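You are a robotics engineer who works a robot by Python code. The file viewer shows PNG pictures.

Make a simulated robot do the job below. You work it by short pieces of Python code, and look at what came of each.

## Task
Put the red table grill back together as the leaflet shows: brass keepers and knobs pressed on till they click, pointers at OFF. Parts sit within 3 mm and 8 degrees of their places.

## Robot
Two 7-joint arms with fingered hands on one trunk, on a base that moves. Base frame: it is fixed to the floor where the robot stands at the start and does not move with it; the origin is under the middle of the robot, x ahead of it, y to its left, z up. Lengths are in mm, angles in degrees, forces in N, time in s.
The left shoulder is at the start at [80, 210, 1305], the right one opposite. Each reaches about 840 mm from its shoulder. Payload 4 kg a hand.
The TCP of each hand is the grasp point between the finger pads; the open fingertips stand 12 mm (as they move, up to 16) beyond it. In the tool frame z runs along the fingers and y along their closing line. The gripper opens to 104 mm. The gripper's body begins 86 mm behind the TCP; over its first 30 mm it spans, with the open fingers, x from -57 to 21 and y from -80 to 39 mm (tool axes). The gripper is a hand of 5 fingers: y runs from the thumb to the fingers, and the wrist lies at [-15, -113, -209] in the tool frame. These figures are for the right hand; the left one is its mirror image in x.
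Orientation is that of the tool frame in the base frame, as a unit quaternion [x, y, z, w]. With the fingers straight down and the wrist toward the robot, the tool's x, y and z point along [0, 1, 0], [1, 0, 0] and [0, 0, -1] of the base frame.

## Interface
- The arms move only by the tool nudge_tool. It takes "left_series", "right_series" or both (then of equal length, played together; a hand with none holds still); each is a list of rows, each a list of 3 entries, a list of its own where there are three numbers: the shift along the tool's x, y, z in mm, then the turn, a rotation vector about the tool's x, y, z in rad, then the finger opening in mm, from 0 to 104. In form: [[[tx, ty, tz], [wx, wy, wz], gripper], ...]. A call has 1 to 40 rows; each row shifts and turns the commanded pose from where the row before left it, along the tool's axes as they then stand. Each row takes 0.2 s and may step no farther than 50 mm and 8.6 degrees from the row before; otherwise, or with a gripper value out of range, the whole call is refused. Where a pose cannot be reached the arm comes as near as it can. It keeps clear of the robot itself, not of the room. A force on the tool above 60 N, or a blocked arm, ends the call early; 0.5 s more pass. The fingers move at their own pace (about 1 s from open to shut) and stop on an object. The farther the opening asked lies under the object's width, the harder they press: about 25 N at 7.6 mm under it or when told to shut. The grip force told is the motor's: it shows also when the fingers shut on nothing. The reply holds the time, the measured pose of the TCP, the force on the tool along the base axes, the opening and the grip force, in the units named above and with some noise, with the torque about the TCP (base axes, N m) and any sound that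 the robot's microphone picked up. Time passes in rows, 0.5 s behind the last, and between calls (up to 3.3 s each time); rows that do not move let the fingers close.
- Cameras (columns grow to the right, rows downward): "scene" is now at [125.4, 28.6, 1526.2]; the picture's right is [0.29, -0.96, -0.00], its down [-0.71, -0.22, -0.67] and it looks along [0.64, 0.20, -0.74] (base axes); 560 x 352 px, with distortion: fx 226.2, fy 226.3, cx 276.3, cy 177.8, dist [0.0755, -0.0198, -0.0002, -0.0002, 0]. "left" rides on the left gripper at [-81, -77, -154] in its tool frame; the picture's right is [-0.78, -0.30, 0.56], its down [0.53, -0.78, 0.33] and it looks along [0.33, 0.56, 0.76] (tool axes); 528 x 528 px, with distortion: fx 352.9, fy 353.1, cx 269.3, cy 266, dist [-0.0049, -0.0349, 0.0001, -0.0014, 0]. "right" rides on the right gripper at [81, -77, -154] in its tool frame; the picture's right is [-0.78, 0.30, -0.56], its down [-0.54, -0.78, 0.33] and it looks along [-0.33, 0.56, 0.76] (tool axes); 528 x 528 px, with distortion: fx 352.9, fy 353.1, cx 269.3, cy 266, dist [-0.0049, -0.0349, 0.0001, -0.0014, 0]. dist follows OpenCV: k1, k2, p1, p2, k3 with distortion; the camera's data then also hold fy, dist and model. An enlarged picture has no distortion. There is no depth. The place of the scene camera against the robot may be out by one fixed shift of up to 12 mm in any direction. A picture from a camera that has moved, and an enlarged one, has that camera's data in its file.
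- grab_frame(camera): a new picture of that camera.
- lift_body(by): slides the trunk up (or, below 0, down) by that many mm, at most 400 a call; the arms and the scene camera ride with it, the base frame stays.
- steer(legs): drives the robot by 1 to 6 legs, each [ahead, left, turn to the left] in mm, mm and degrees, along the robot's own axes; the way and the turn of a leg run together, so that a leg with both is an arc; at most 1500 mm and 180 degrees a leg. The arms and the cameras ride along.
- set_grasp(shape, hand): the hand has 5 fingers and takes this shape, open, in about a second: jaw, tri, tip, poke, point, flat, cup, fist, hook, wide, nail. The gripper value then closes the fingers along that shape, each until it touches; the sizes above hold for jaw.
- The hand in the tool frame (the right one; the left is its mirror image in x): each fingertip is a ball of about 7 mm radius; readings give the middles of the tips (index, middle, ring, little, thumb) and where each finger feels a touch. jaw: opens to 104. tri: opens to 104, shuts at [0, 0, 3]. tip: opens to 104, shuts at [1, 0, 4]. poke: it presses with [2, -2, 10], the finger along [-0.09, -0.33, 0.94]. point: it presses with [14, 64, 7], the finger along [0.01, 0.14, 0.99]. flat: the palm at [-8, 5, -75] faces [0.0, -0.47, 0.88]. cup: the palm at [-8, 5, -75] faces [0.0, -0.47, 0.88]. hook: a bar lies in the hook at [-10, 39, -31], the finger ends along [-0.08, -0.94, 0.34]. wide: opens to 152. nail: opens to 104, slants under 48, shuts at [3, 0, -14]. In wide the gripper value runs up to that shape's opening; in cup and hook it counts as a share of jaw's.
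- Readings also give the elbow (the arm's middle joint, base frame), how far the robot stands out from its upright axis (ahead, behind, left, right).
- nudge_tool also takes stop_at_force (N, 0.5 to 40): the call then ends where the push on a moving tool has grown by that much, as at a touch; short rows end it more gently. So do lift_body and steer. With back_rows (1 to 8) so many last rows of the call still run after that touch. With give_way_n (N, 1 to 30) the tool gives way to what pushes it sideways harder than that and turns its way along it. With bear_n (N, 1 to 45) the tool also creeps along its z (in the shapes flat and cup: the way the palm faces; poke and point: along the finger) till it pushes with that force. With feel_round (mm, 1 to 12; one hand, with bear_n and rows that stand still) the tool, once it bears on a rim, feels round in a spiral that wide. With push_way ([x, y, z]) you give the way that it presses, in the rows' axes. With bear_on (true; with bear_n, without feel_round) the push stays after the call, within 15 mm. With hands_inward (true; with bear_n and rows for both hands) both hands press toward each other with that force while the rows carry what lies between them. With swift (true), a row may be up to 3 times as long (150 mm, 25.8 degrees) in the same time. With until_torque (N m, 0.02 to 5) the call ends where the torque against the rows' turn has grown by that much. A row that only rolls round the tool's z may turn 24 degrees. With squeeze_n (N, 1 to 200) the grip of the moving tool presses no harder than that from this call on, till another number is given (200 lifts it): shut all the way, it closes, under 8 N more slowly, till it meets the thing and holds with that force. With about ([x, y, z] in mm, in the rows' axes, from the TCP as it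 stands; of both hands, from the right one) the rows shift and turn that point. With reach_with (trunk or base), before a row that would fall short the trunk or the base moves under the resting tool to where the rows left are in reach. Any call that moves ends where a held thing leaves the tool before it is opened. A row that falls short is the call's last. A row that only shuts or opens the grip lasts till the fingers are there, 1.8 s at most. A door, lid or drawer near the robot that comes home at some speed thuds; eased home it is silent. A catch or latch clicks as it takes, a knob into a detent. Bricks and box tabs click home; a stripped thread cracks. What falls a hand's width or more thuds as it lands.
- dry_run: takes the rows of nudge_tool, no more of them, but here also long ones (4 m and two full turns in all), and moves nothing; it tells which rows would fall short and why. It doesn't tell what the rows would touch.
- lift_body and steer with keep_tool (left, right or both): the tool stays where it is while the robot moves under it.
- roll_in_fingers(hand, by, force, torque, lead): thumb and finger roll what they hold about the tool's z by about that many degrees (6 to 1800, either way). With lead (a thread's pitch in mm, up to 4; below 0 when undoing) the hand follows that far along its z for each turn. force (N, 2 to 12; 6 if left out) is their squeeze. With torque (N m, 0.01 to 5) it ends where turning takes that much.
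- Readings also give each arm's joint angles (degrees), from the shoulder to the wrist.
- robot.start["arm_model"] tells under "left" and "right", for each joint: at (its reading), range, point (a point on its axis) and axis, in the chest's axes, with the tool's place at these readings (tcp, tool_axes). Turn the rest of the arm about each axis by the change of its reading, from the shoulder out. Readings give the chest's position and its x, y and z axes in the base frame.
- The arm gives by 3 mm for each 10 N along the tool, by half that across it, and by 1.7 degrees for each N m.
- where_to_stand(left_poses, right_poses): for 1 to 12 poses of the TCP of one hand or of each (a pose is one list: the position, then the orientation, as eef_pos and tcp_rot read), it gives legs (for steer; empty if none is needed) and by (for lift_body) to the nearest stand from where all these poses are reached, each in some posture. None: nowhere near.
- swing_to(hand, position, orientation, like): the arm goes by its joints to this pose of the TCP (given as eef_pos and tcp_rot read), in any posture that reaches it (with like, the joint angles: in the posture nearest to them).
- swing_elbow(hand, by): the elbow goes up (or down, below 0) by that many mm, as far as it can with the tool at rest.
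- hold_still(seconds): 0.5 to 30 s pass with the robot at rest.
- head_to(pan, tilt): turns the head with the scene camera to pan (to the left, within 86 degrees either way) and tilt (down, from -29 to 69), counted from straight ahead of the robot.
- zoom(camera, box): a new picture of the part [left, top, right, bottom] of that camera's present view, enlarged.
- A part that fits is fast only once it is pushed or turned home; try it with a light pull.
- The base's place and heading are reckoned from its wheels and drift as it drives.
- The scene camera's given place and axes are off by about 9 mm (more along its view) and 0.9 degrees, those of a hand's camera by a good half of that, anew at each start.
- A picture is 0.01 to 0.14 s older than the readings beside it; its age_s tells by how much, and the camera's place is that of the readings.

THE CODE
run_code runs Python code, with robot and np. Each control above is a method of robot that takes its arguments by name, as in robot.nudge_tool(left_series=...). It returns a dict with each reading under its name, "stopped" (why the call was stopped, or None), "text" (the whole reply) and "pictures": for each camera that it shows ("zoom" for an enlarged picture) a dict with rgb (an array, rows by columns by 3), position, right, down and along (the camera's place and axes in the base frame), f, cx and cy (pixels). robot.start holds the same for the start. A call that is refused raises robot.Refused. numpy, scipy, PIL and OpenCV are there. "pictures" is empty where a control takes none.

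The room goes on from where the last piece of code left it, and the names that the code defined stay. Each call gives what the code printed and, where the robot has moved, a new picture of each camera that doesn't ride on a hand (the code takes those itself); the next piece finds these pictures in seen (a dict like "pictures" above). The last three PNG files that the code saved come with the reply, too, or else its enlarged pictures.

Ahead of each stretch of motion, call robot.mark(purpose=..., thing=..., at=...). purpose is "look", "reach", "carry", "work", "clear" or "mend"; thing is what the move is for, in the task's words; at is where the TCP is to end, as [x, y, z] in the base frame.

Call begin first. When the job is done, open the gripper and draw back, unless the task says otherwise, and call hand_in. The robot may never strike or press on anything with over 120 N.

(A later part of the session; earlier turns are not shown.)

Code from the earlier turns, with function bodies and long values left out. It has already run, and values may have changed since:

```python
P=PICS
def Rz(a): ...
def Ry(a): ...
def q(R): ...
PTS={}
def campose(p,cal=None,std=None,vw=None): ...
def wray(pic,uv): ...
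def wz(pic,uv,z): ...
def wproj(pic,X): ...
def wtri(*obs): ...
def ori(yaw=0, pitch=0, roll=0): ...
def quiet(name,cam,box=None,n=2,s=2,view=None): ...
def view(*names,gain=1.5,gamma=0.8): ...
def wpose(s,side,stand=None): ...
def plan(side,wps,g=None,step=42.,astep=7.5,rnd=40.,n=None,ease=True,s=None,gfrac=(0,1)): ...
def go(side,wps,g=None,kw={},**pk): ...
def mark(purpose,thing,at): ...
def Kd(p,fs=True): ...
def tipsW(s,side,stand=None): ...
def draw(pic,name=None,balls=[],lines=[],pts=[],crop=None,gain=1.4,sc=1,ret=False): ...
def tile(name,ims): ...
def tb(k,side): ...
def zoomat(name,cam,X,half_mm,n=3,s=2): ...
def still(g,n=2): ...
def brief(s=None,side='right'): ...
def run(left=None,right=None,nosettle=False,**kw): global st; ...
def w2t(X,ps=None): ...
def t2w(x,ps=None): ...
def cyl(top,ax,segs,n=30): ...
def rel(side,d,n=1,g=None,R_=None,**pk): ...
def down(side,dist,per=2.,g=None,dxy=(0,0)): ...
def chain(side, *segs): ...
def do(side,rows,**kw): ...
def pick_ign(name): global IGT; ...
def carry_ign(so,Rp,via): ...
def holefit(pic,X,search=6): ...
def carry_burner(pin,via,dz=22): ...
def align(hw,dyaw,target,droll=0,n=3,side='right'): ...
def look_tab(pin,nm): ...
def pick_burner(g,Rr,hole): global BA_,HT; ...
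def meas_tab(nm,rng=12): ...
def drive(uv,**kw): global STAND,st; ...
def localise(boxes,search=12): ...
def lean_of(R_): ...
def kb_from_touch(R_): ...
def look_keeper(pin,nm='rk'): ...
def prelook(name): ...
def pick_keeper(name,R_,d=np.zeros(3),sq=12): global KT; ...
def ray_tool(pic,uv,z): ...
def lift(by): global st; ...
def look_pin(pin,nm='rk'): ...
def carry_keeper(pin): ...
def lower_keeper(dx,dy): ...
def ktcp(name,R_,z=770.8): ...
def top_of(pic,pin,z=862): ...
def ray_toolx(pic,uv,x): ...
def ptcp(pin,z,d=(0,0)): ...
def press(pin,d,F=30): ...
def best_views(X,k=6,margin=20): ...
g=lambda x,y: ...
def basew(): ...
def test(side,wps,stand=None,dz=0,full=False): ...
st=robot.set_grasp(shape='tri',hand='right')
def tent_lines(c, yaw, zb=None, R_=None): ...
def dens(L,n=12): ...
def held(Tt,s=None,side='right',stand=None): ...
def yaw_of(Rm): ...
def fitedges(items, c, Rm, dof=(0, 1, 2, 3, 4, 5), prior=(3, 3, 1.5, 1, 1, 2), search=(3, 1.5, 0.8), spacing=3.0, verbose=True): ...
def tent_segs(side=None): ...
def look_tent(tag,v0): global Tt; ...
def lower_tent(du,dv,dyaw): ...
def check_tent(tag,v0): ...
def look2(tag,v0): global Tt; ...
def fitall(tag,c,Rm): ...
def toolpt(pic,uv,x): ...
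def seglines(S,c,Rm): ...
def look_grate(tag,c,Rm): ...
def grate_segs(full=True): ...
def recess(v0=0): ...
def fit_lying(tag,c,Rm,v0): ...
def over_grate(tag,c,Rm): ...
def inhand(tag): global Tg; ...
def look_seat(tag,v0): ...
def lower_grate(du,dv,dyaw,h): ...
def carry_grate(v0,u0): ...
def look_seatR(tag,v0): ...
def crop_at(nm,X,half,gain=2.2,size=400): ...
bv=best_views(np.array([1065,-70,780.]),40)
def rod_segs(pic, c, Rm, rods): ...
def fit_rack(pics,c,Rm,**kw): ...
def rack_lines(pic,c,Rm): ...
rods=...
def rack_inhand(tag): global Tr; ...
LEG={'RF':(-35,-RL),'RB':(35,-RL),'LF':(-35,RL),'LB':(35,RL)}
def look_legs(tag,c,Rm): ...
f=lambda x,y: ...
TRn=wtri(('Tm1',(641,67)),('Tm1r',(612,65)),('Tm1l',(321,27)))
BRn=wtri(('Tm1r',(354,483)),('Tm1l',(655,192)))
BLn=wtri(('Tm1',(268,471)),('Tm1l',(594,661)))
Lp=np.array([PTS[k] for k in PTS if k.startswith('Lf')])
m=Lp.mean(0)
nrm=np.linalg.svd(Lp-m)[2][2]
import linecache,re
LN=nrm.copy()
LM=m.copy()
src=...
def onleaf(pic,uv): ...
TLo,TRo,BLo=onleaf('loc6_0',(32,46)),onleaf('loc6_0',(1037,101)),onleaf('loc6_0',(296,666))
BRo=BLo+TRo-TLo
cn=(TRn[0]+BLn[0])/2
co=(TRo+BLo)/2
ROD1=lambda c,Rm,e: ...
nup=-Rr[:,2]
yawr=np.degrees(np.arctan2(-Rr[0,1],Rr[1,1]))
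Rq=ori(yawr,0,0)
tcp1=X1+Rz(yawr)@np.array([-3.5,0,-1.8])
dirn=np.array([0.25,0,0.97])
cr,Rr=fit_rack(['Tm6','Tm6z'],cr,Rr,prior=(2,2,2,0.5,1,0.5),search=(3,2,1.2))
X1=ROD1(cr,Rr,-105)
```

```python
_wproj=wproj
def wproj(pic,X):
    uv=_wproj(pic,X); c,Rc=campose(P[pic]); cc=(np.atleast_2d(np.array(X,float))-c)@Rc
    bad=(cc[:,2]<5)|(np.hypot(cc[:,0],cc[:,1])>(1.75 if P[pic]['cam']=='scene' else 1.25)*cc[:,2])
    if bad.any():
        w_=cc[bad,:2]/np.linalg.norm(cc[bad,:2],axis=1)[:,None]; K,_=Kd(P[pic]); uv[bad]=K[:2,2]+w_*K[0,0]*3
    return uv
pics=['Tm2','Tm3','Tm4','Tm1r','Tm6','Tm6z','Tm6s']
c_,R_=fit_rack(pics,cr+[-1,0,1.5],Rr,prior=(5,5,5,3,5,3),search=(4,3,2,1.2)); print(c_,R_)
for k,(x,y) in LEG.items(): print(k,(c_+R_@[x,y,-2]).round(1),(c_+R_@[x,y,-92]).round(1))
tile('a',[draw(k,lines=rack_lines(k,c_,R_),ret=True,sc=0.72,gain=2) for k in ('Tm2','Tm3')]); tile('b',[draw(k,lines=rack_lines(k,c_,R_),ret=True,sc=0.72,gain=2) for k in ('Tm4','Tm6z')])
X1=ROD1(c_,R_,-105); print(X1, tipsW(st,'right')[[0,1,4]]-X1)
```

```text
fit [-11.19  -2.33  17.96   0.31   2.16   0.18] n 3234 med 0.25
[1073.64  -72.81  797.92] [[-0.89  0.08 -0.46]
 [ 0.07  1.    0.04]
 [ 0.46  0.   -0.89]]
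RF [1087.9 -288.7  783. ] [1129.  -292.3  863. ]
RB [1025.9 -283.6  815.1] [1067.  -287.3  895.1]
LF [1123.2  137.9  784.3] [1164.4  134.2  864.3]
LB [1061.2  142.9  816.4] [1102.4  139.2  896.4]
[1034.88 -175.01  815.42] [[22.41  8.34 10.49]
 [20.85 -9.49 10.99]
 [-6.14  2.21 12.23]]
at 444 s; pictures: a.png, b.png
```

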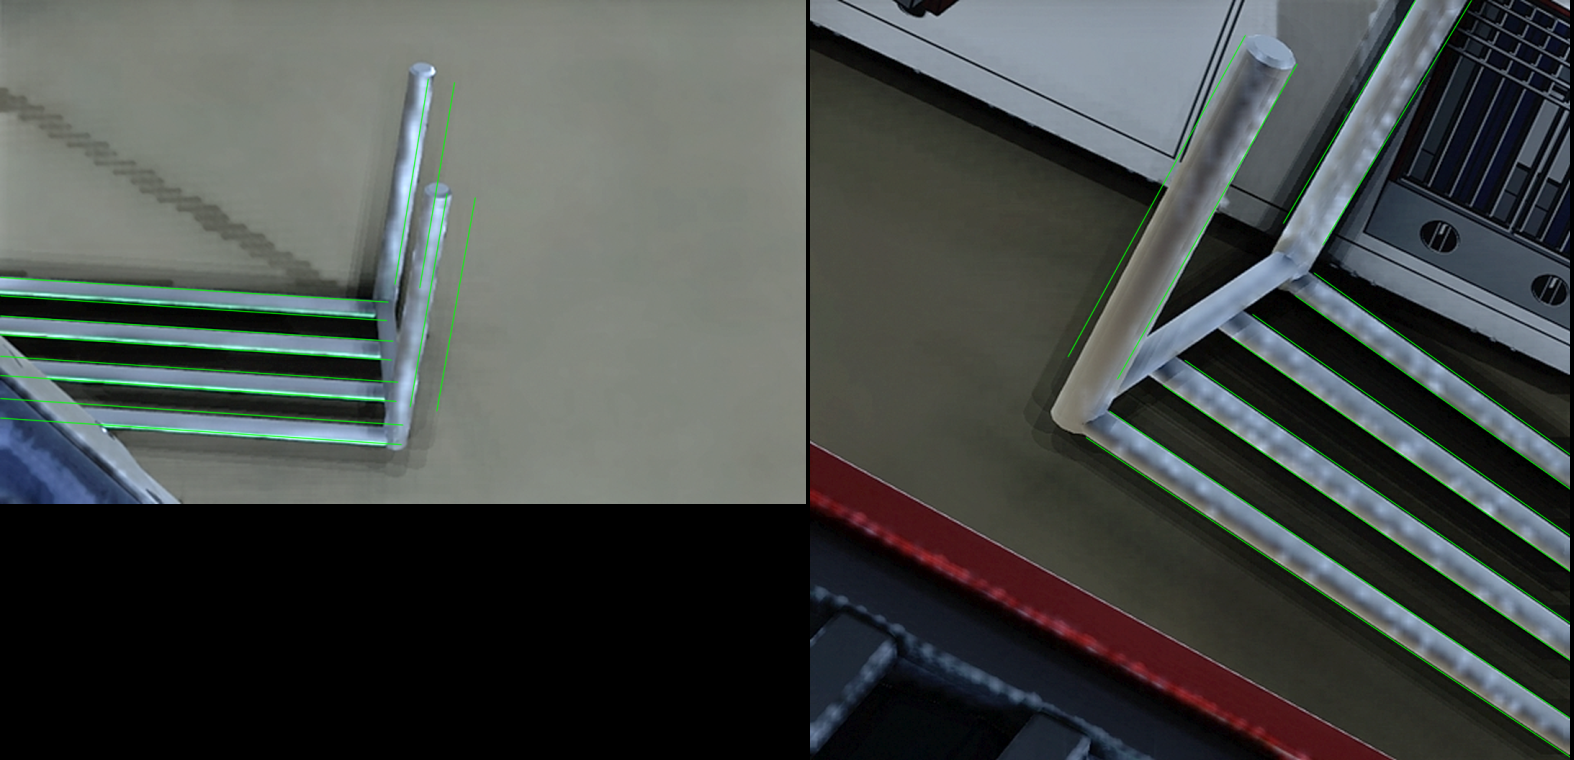

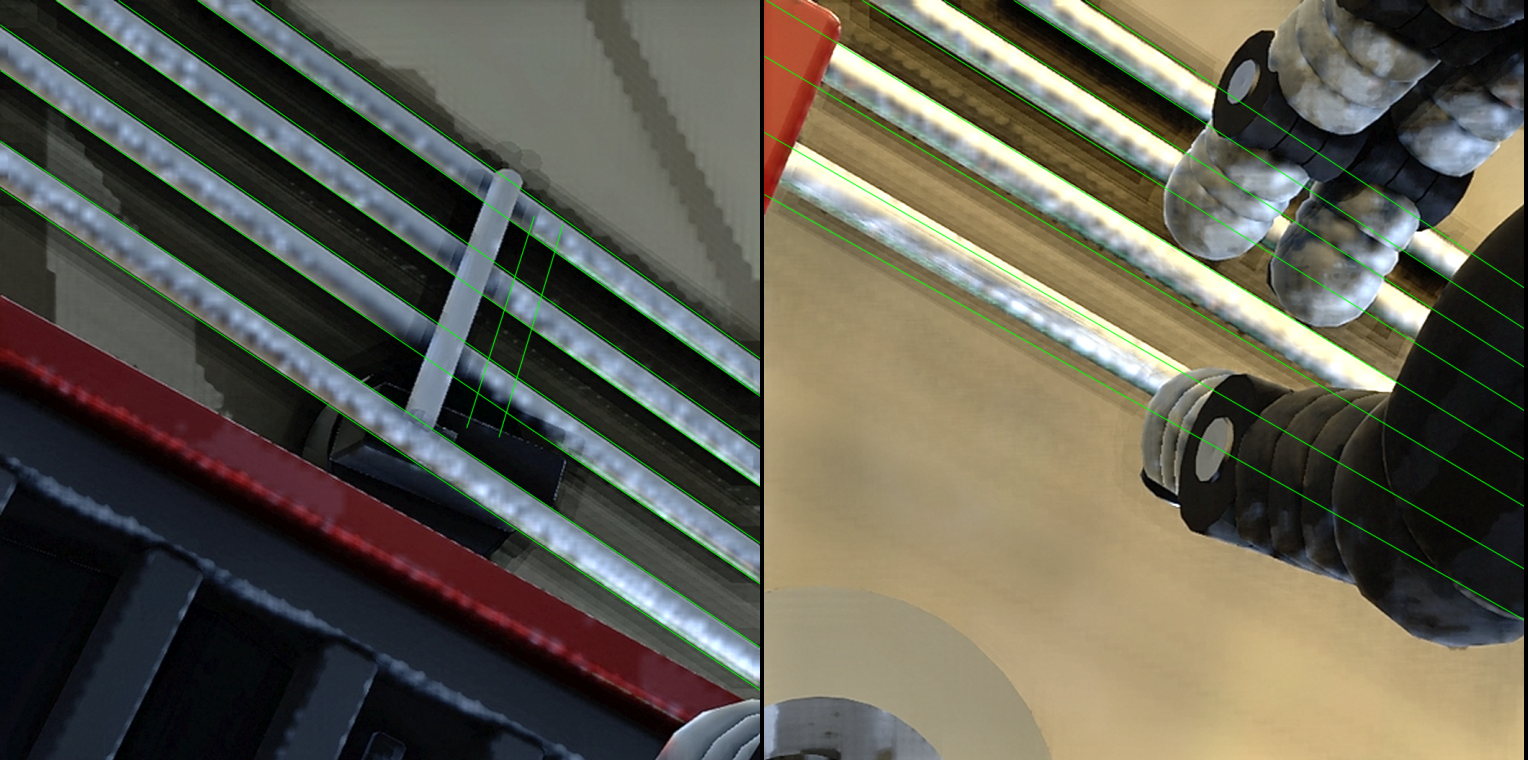

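```python
print('cross rod back end',wtri(('Tm4',(705,246)),('Tm6',(268,358))))
print('LB leg tip',wtri(('Tm3',(640,72)),('Tm6s',(143,175)),('Tm1l',(603,233))))
print('LF leg tip',wtri(('Tm1r',(218,285)),('Tm6s',(202,88)),('Tm1l',(560,265))))
print('R root',wtri(('Tm2',(412/0.75,462/0.75)),('Tm6',(718,778))))
def fit_on_table(pics,c,Rm,piv,**kw):
    piv=np.array(piv,float); items=[(k,[(a-piv,b_-piv) for a,b_ in rod_segs(k,c,Rm,rods)]) for k in pics]
    c4=c+Rm@piv; c4[2]=764.3
    c4,R1=fitedges(items,c4,Rm,**kw); return c4-R1@piv,R1
R0_=Rz(-4.3)@Ry(180+27.5); c0=np.array([1116,-73,764.3])-R0_@[-35,0,-2]
c_,R_=fit_on_table(['Tm2','Tm3','Tm4','Tm6','Tm6z','Tm6s'],c0,R0_,(-35,0,-2),dof=(0,1,4,5),prior=(3,3,1,1,3,2),search=(2.5,2,1.2)); print(c_,R_)
tile('a',[draw(k,lines=rack_lines(k,c_,R_),ret=True,sc=0.72,gain=2) for k in ('Tm2','Tm3')]); tile('b',[draw(k,lines=rack_lines(k,c_,R_),ret=True,sc=0.72,gain=2) for k in ('Tm4','Tm6z')])
X1=ROD1(c_,R_,-105); print(X1, tipsW(st,'right')[[0,1,4]]-X1)
```

```text
cross rod back end (array([1120.15,  -72.67,  767.09]), [2.0, 2.0])
LB leg tip (array([1112.42,  143.9 ,  871.23]), [0.9, 0.9, 0.0])
LF leg tip (array([1174.54,  138.84,  843.08]), [2.7, 2.2, 3.0])
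R root (array([1035.28, -280.7 ,  794.4 ]), [1.3, 1.3])
fit [ 1.4   0.33  0.    0.   -2.38  0.17] n 1612 med 0.34
[1084.95  -70.37  777.35] [[-0.9   0.07 -0.42]
 [ 0.06  1.    0.03]
 [ 0.42  0.   -0.91]]
[1046.62 -172.92  793.7 ] [[ 10.66   6.25  32.21]
 [  9.1  -11.58  32.71]
 [-17.89   0.12  33.95]]
at 444 s; pictures: a.png, b.png
```

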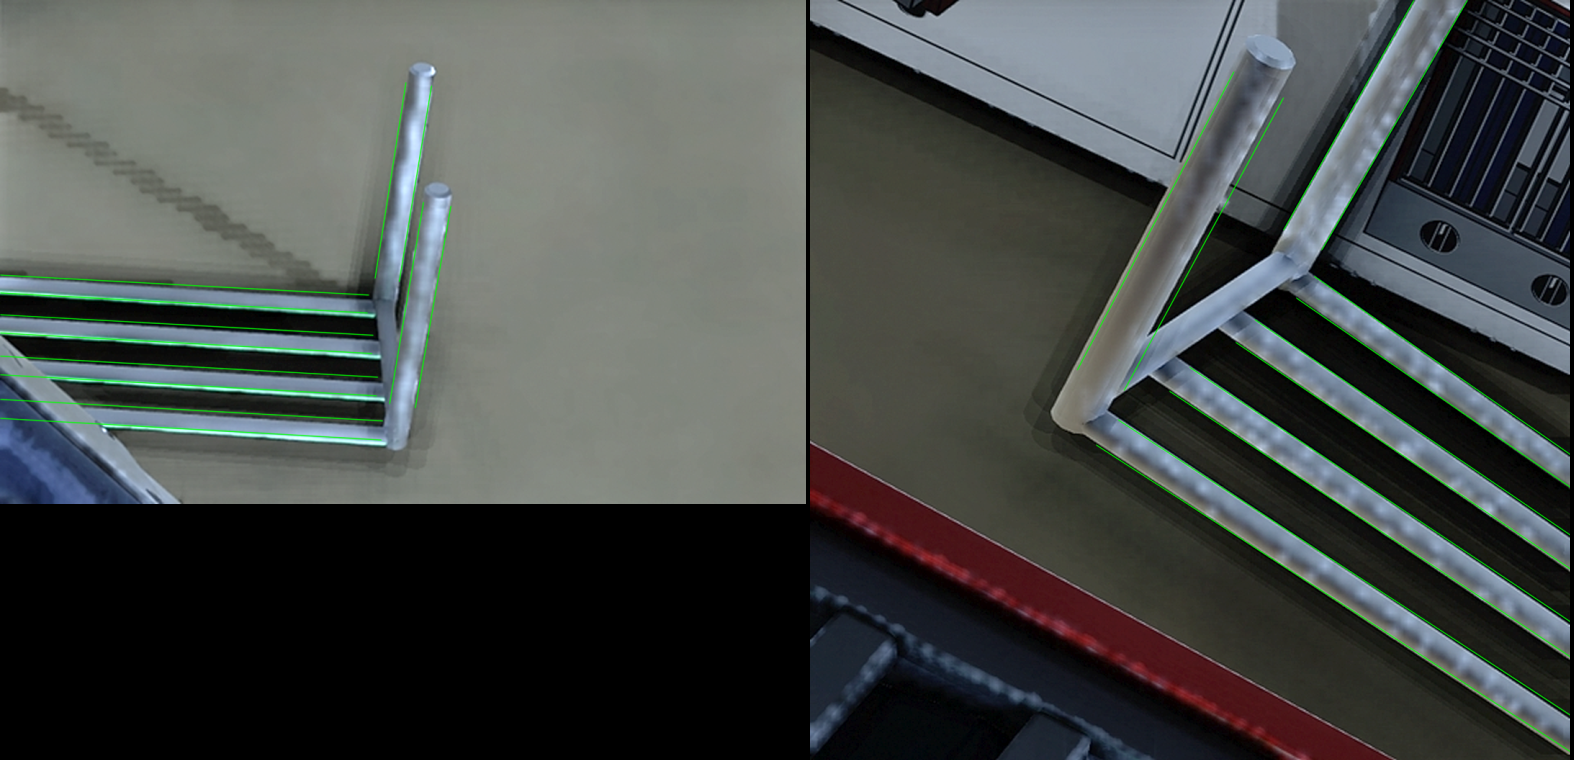

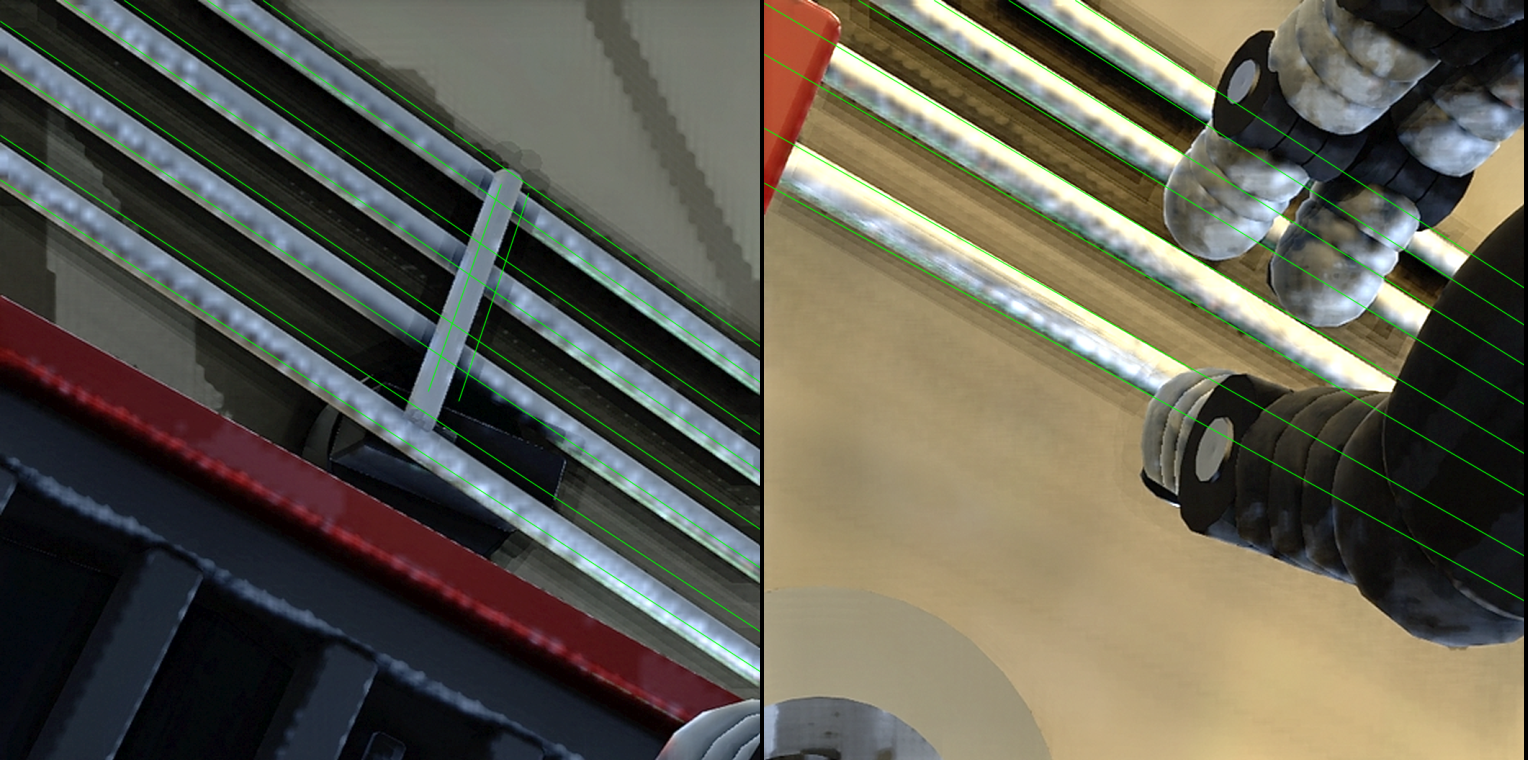

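```python
cr,Rr=c_,R_
p,R_=wpose(st,'right')
rows=chain('right',([(p+[2.5,0,-22],R_)],dict(n=3,ease=False)),([(p+[0.8,0,-37.3],R_)],dict(n=5,ease=False)))
run(right=rows,stop_at_force=4); print(tipsW(st,'right')[[0,1,4]]-X1)
zoomat('Tm7z','right',X1,45); draw('Tm7z',balls=tb('Tm7z','right'),gain=1.3,sc=0.7)
```

```text
t=446.7 stop= | right W=[1043.1 -171.6  793.7] ypr=[-5.7  0.2 -0. ] F=[ 0.2 -0.3  0. ] tq=[-0.02 -0.02  0.  ] w=10.8 gf=0.1 J=[-28, 10, -7, 76, -26, -58, 48] elb=[ 683. -342. 1005.]
[[ 11.51   9.05  -4.62]
 [  9.94  -8.78  -4.1 ]
 [-17.04   2.95  -2.91]]
at 447 s; pictures: scene, Tm7z.png
```

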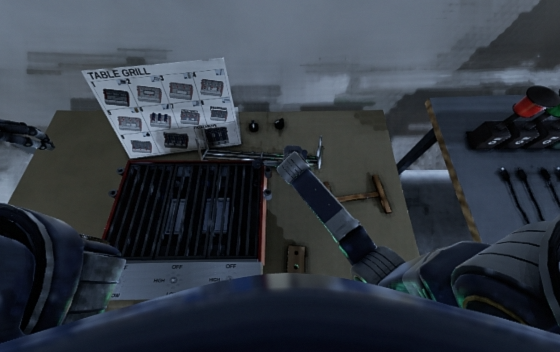

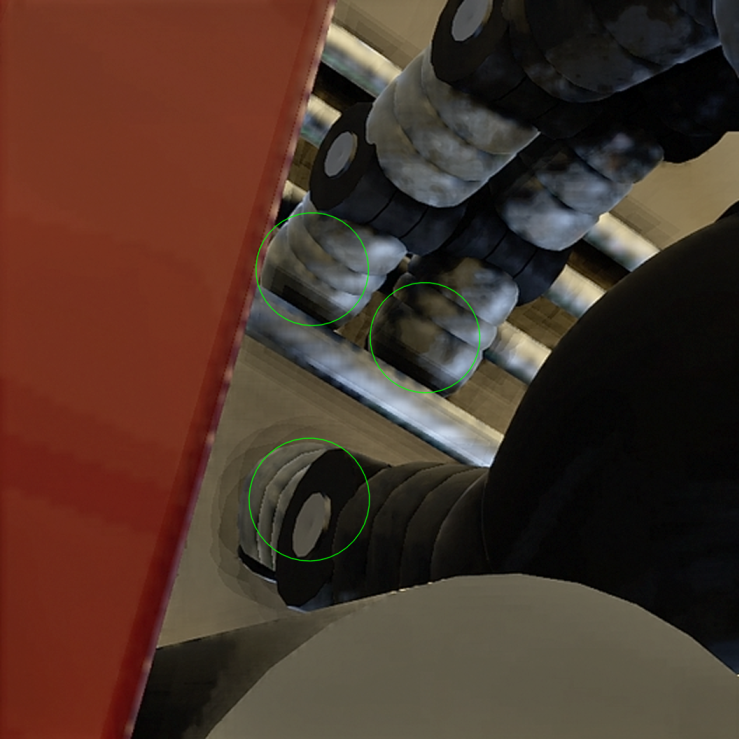

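```python
run(right=rel('right',[2.0,0,-3.2],n=2,ease=False,g=0,gfrac=(0,0.01))+still(0,3),squeeze_n=10); print(tipsW(st,'right')[[0,1,4]]-X1,st['right_fingertips'])
zoomat('Tm8z','right',X1,45); draw('Tm8z',gain=1.3,sc=0.7)
```

```text
t=448.1 stop= | right W=[1045.9 -173.5  788.9] ypr=[-5.6  0.1  0.1] F=[-0.3  0.  -0. ] tq=[ 0.01  0.02 -0.02] w=0.2 gf=10.2 J=[-28, 10, -7, 75, -26, -58, 49] elb=[ 685. -340. 1004.]
   + right_touch : [[7.7, 3.7, -2.9], None, None, None, [-0.1, -0.4, -1.8]]
[[  6.04   7.78  -7.82]
 [  3.57 -10.27  -8.95]
 [ -4.63  -0.63  -6.46]] [[9.0, 5.9, 3.0], [-9.2, 5.2, 4.1], [-25.3, -6.7, -61.1], [-36.4, -8.2, -67.7], [-0.4, -3.9, 1.6]]
at 448 s; pictures: scene, Tm8z.png
```

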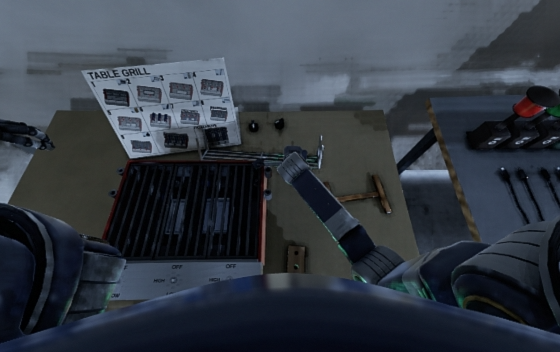

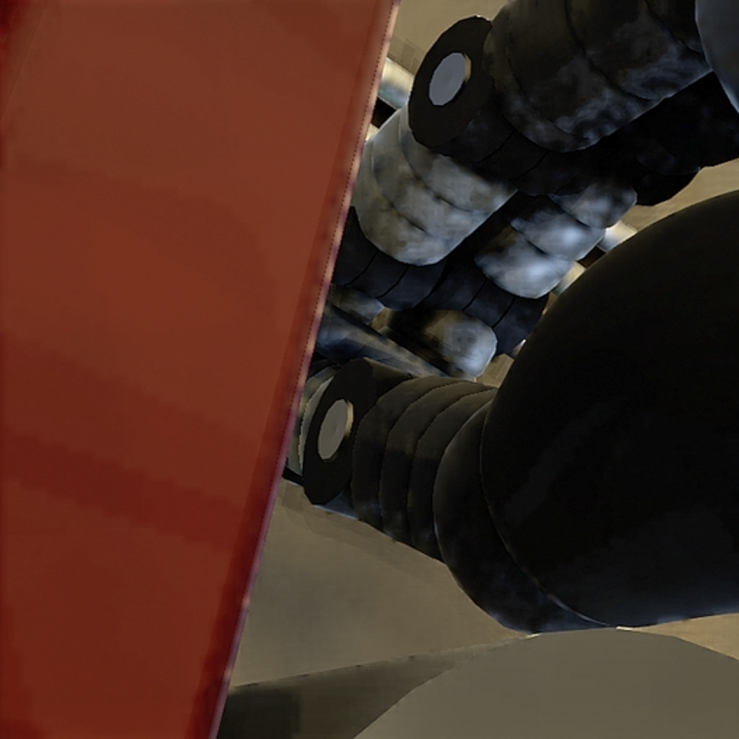

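```python
p,R_=wpose(st,'right')
rows=chain('right',([(p+[-1,0,7],R_)],dict(n=2,ease=False)),([(p+[-5,-70,9],R_)],dict(n=7)))
run(right=rows)
quiet('Tm9','right',None,n=3); zoomat('Tm9s','scene',cr+[0,-20,0],150,n=4); draw('Tm9',gain=1.4); draw('Tm9s',gain=2.2)
```

```text
t=450.4 stop= | right W=[1040.1 -242.5  799.3] ypr=[-5.7  0.1  0. ] F=[ 0.3  1.6 -1.7] tq=[-0.   -0.01 -0.02] w=0.2 gf=9.7 J=[-21, 3, -2, 84, -20, -55, 35] elb=[ 651. -358. 1003.]
   + right_touch : [[7.1, 3.1, -1.9], None, None, None, None]
at 450 s; pictures: scene, Tm9.png, Tm9s.png
```

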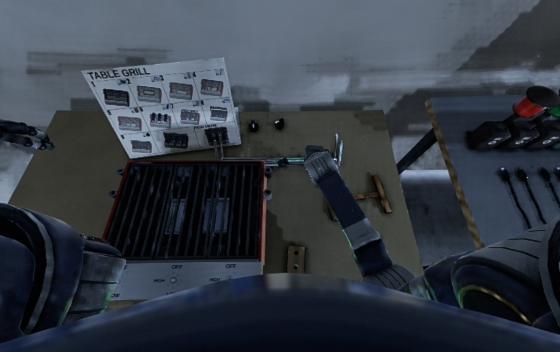

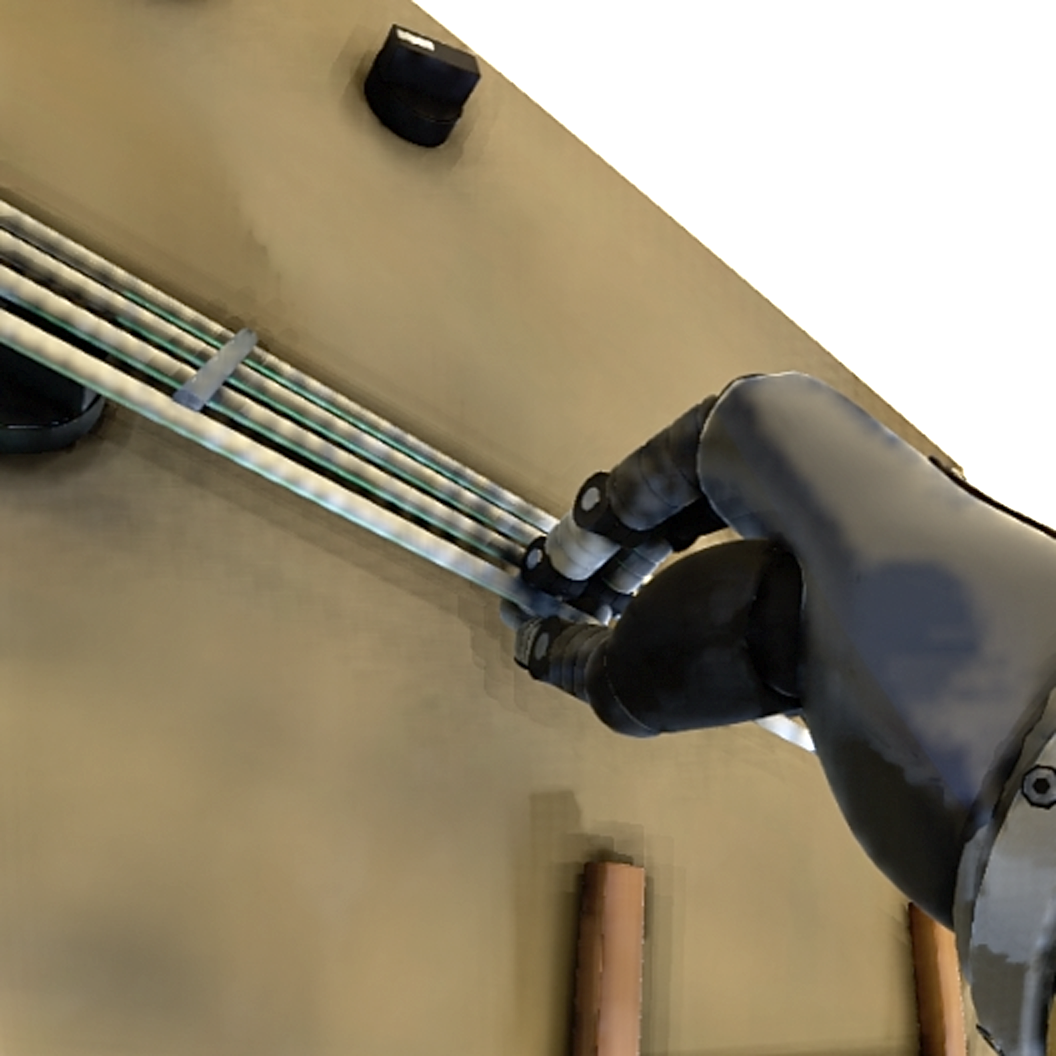

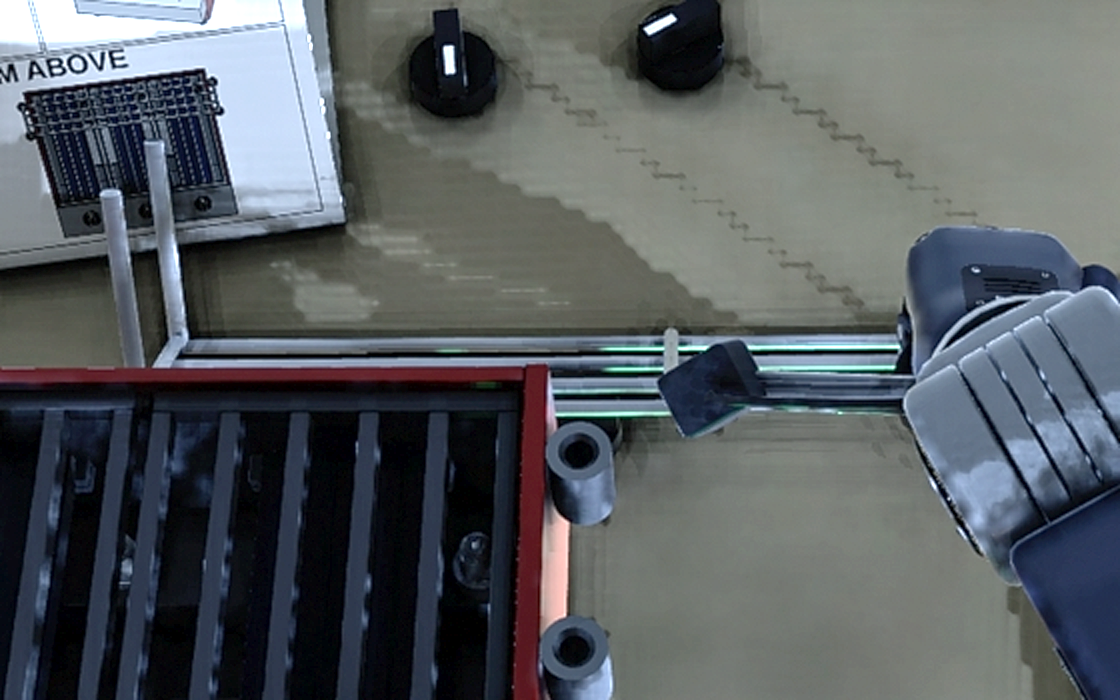

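```python
print('knob C',wz('Tm9',(30,450),761),wz('Tm9s',(610,440),768))
p,R_=wpose(st,'right'); Rq=ori(-1)
rows=plan('right',[(p+[10,-60,6],Rq),(p+[22,-130,16],Rq),(p+[32,-178,31],Rq)],step=12,rnd=15)
do('right',rows)
quiet('Tm10','right',None,n=3); zoomat('Tm10s','scene',np.array([1100,-290,800.]),170,n=4); draw('Tm10',gain=1.4); draw('Tm10s',gain=2.2)
```

```text
knob C [1040.84 -105.25  761.  ] [1049.31 -110.05  768.  ]
t=454.6 stop= | right W=[1072.8 -420.3  830.7] ypr=[-1.   0.2 -0.1] F=[ 0.4 -0.2 -3. ] tq=[-0.02 -0.   -0.02] w=0.2 gf=10.3 J=[1, 7, 15, 86, 9, -57, -17] elb=[ 672. -352. 1004.]
   + right_touch : [[7.9, 4.0, -2.0], None, None, None, None]
at 455 s; pictures: scene, Tm10.png, Tm10s.png
```

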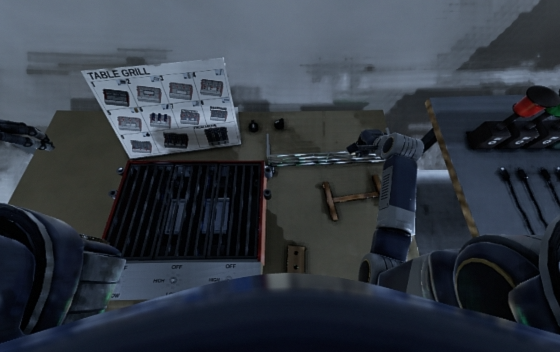

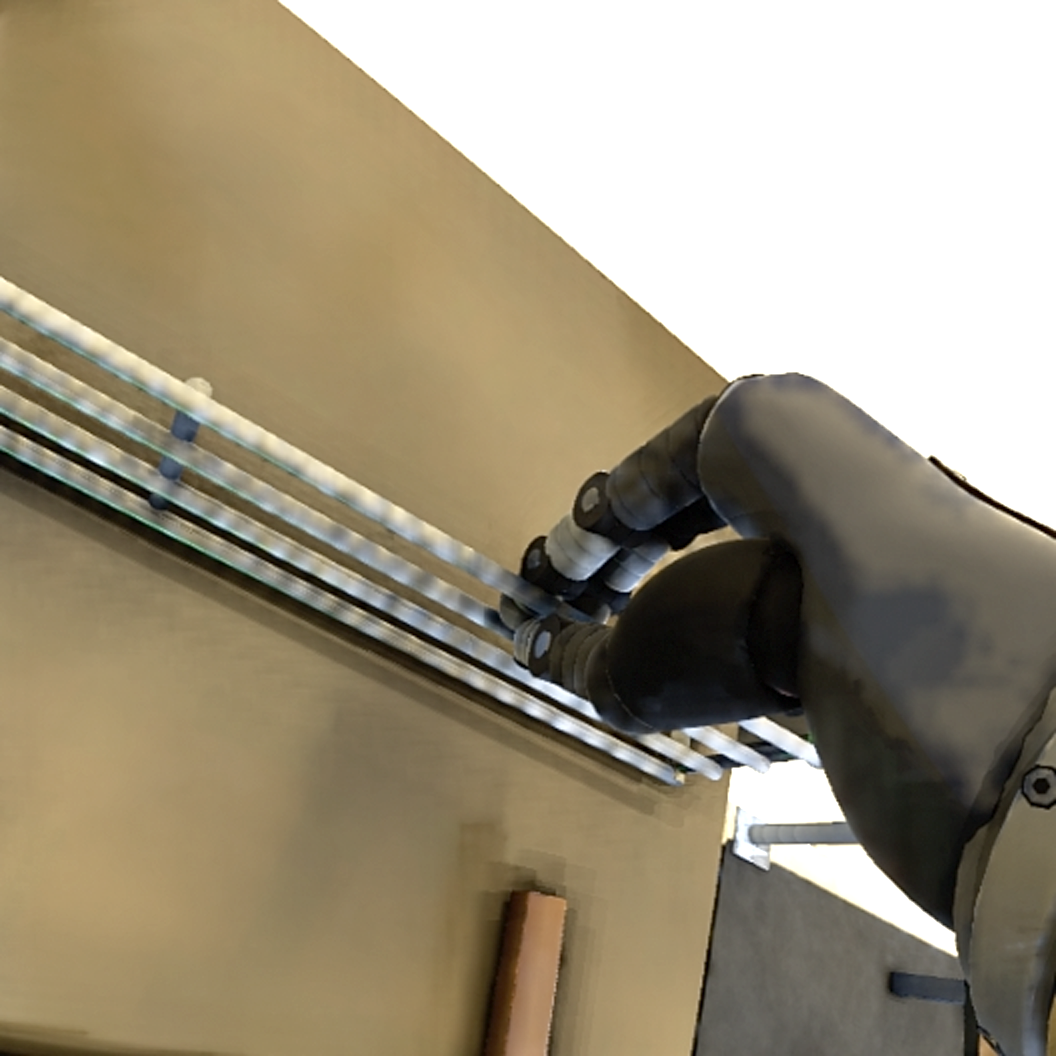

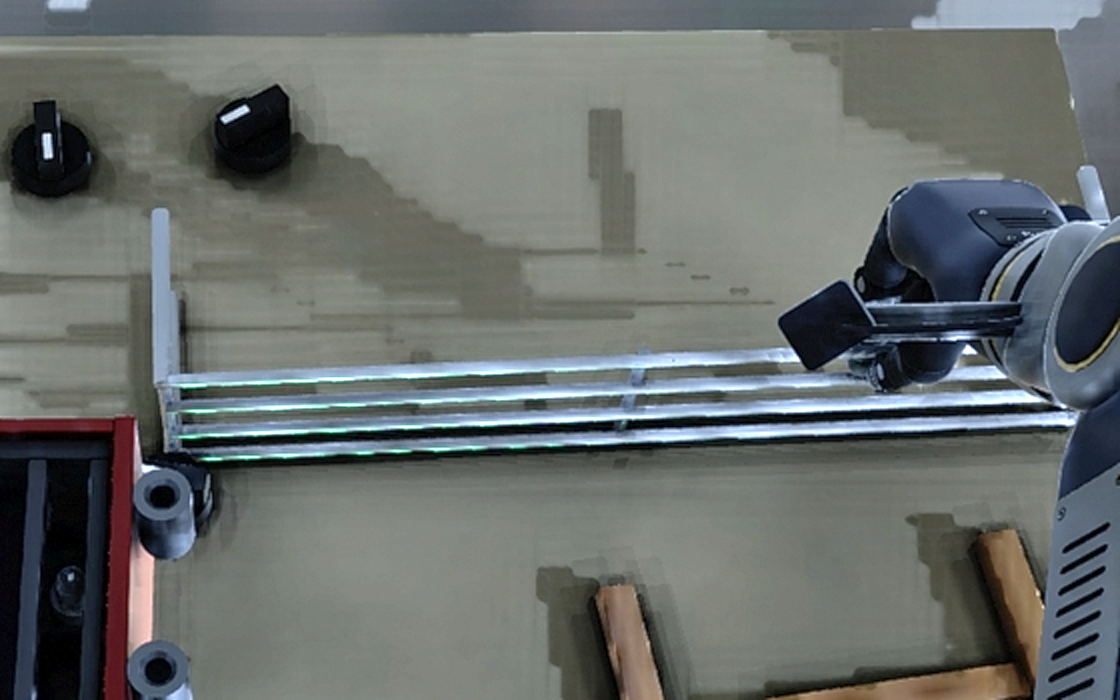

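```python
import inspect
quiet('Tn0s','scene',None,n=3); quiet('Tn0r','right',None,n=3)
view('Tn0s','Tn0r'); brief()
```

```text
t=454.6 stop= | right W=[1072.8 -420.3  830.7] ypr=[-1.   0.2 -0.1] F=[ 0.4 -0.2 -3. ] tq=[-0.02 -0.   -0.02] w=0.2 gf=10.3 J=[1, 7, 15, 86, 9, -57, -17] elb=[ 672. -352. 1004.]
   + right_touch : [[7.9, 4.0, -2.0], None, None, None, None]
at 455 s; pictures: Tn0s.png, Tn0r.png
```

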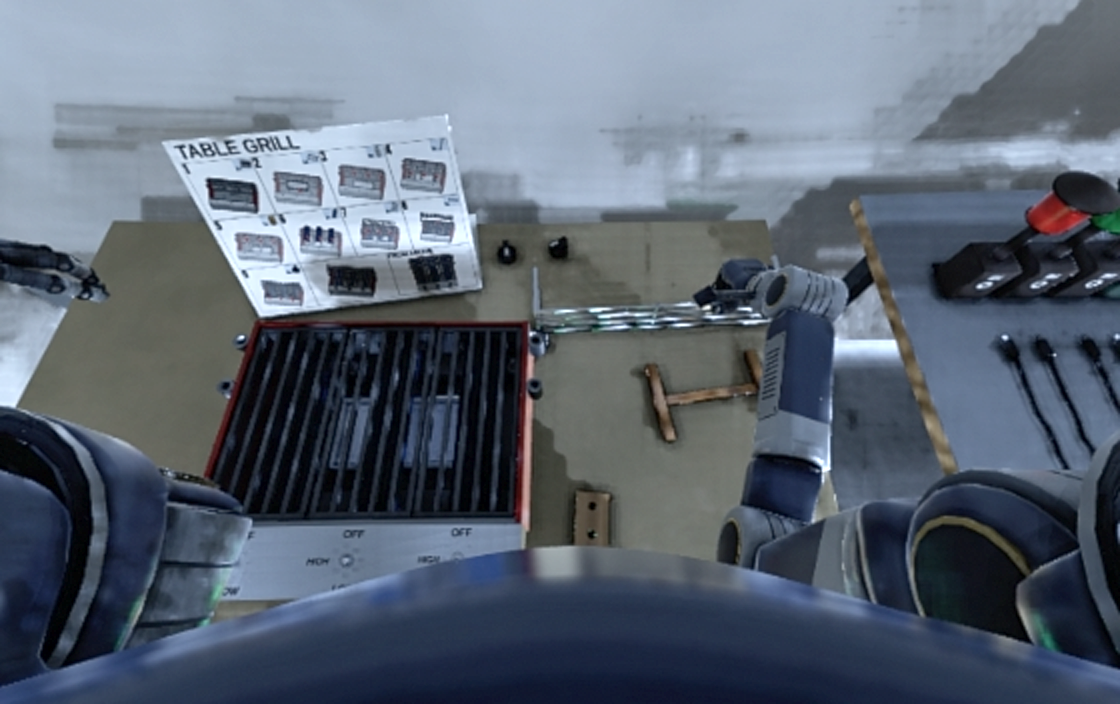

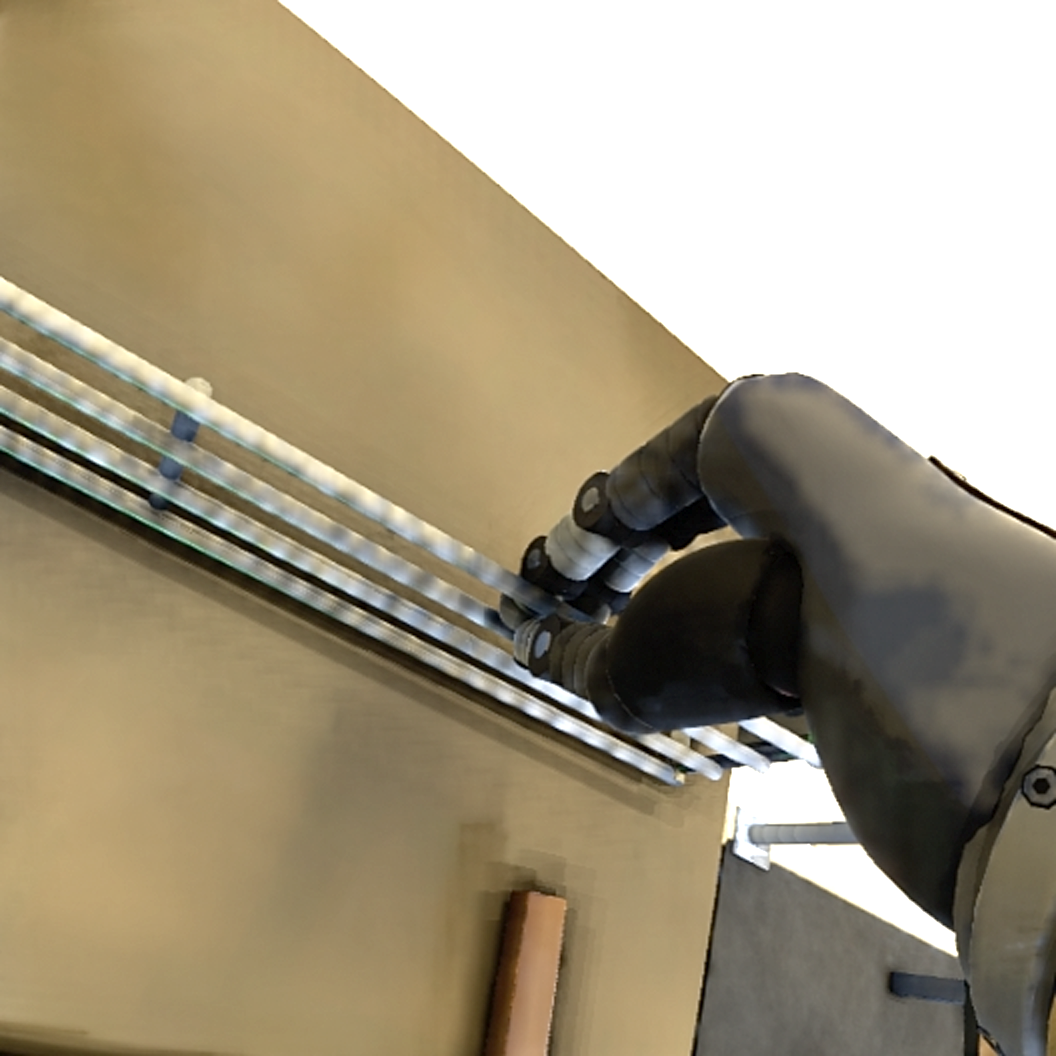

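```python
print({k:v for k,v in st.items() if k.startswith('right')})
p,R_=wpose(st,'right')
for nm,uv,x in [('iDIP',(533,558),15),('iPIP',(591,497),17),('tIP',(544,642),8),('iTip',(512,605),9)]:
    o,v=wray('Tn0r',uv); ot=R_.T@(o-p); vt=R_.T@v; t=(x-ot[0])/vt[0]; print(nm,(ot+t*vt).round(1))
for pit in (-35,-45,-55,-60):
    for u in (1040,1080,1120):
        print(pit,u,test('right',[((1070,-317,860),ori(0,0,0)),((u,-317,855),ori(0,pit,0))])[:150])
print(robot.start['arm_model']['right'])
```

```text
{'right_eef_pos': [1150.73, -81.82, 830.65], 'right_tcp_rot': [0.5981760065297339, 0.80136174788261, 0.0011364153743591377, 0.0018769130946564795], 'right_contact_force': [0.4, -0.1, -3.0], 'right_wrist_torque': [-0.02, -0.01, -0.02], 'right_grip_width': 0.2, 'right_gripper_force': 10.3, 'right_shape': 'tri', 'right_fingertips': [[8.8, 4.9, 4.5], [-8.1, 3.5, 2.7], [-25.3, -4.8, -64.9], [-36.8, -5.5, -71.1], [0.3, -2.1, 1.4]], 'right_touch': [[7.9, 4.0, -2.0], None, None, None, None], 'right_joint angles': [0.7, 7.3, 14.6, 86.0, 8.6, -57.0, -17.4], 'right_elbow': [745.1, -141.3, 1004.2], "right joints allow a turn about the tool's z of": [170.0, -160.0]}
iDIP [15.  14.5 -5.4]
iPIP [ 17.   23.2 -31.2]
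tIP [  8.  -11.3 -14.5]
iTip [ 9.   7.  10.6]
-35 1040 every row is in reach
-35 1080 every row is in reach
-35 1120 every row is in reach
-45 1040 every row is in reach
-45 1080 every row is in reach
-45 1120 every row is in reach
-55 1040 every row is in reach
-55 1080 every row is in reach
-55 1120 right hand would fall short: row 2 (row 2: joint 4 at its end (1 is at the shoulder); short by 6.0 mm and 4.0 degrees; the last pose is in reach with 
-60 1040 every row is in reach
-60 1080 every row is in reach
-60 1120 right hand would fall short: row 2 (row 2: joint 4 at its end (1 is at the shoulder); short by 8.0 mm and 9.0 degrees; the last pose is in reach with 
{'at': [6.02, 48.72, -18.82, 97.63, 7.62, -107.5, 16.05], 'range': [[-107.0, 107.0], [-66.0, 124.0], [-147.0, 147.0], [2.0, 147.0], [-164.0, 164.0], [-115.0, 115.0], [-172.0, 172.0]], 'point': [[76.6, -210.3, 70.2], [76.8, -210.3, 0.2], [144.2, -217.4, -59.0], [288.4, -239.0, -211.4], [324.4, -212.8, -124.0], [436.2, -159.1, 38.0], [478.5, -159.1, -17.7]], 'axis': [[0.0025, 0.0002, -1.0], [-0.1049, -0.9945, -0.0005], [0.749, -0.0787, -0.6579], [0.1117, -0.9637, 0.2425], [0.5478, 0.2633, 0.7941], [0.2206, -0.961, 0.1665], [0.6049, 0.001, -0.7963]], 'slides': [False, False, False, False, False, False, False], 'tcp': [550.5, -143.9, -170.8], 'tool_axes': [[-0.0004, 1.0, 0.0009], [1.0, 0.0004, 0.0039], [0.0039, 0.0009, -1.0]]}
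at 455 s; pictures: scene
```

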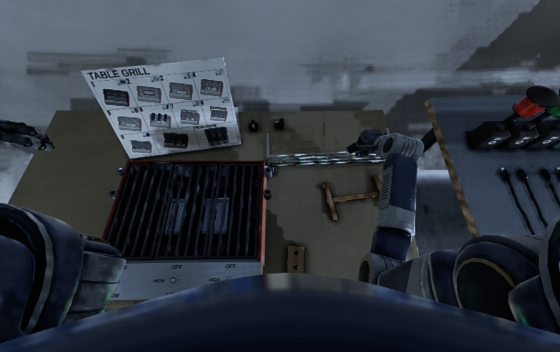

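```python
Rside=np.array([[0,0,1],[0,1,0],[-1,0,0]],float).T
zoomat('Tn0z','scene',np.array([1090,-300,800.]),170,n=4)
c0=np.array([1068,-317,800.]); Rm0=Rz(2)@Rside
c1,Rm1=fit_rack(['Tn0z','Tn0r'],c0,Rm0,prior=(8,8,3,3,5,3),search=(6,4,2.5,1.2))
print(c1,Rm1.round(3))
draw('Tn0z','a',lines=rack_lines('Tn0z',c1,Rm1),gain=2.0); draw('Tn0r','b',lines=rack_lines('Tn0r',c1,Rm1),gain=1.2)
```

```text
fit [-4.13  2.64  2.63 -1.14  0.   -0.5 ] n 1349 med 0.22
[1063.87 -314.36  802.63] [[ 0.   -0.03 -1.  ]
 [ 0.02  1.   -0.03]
 [ 1.   -0.02  0.  ]]
at 455 s; pictures: a.png, b.png
```

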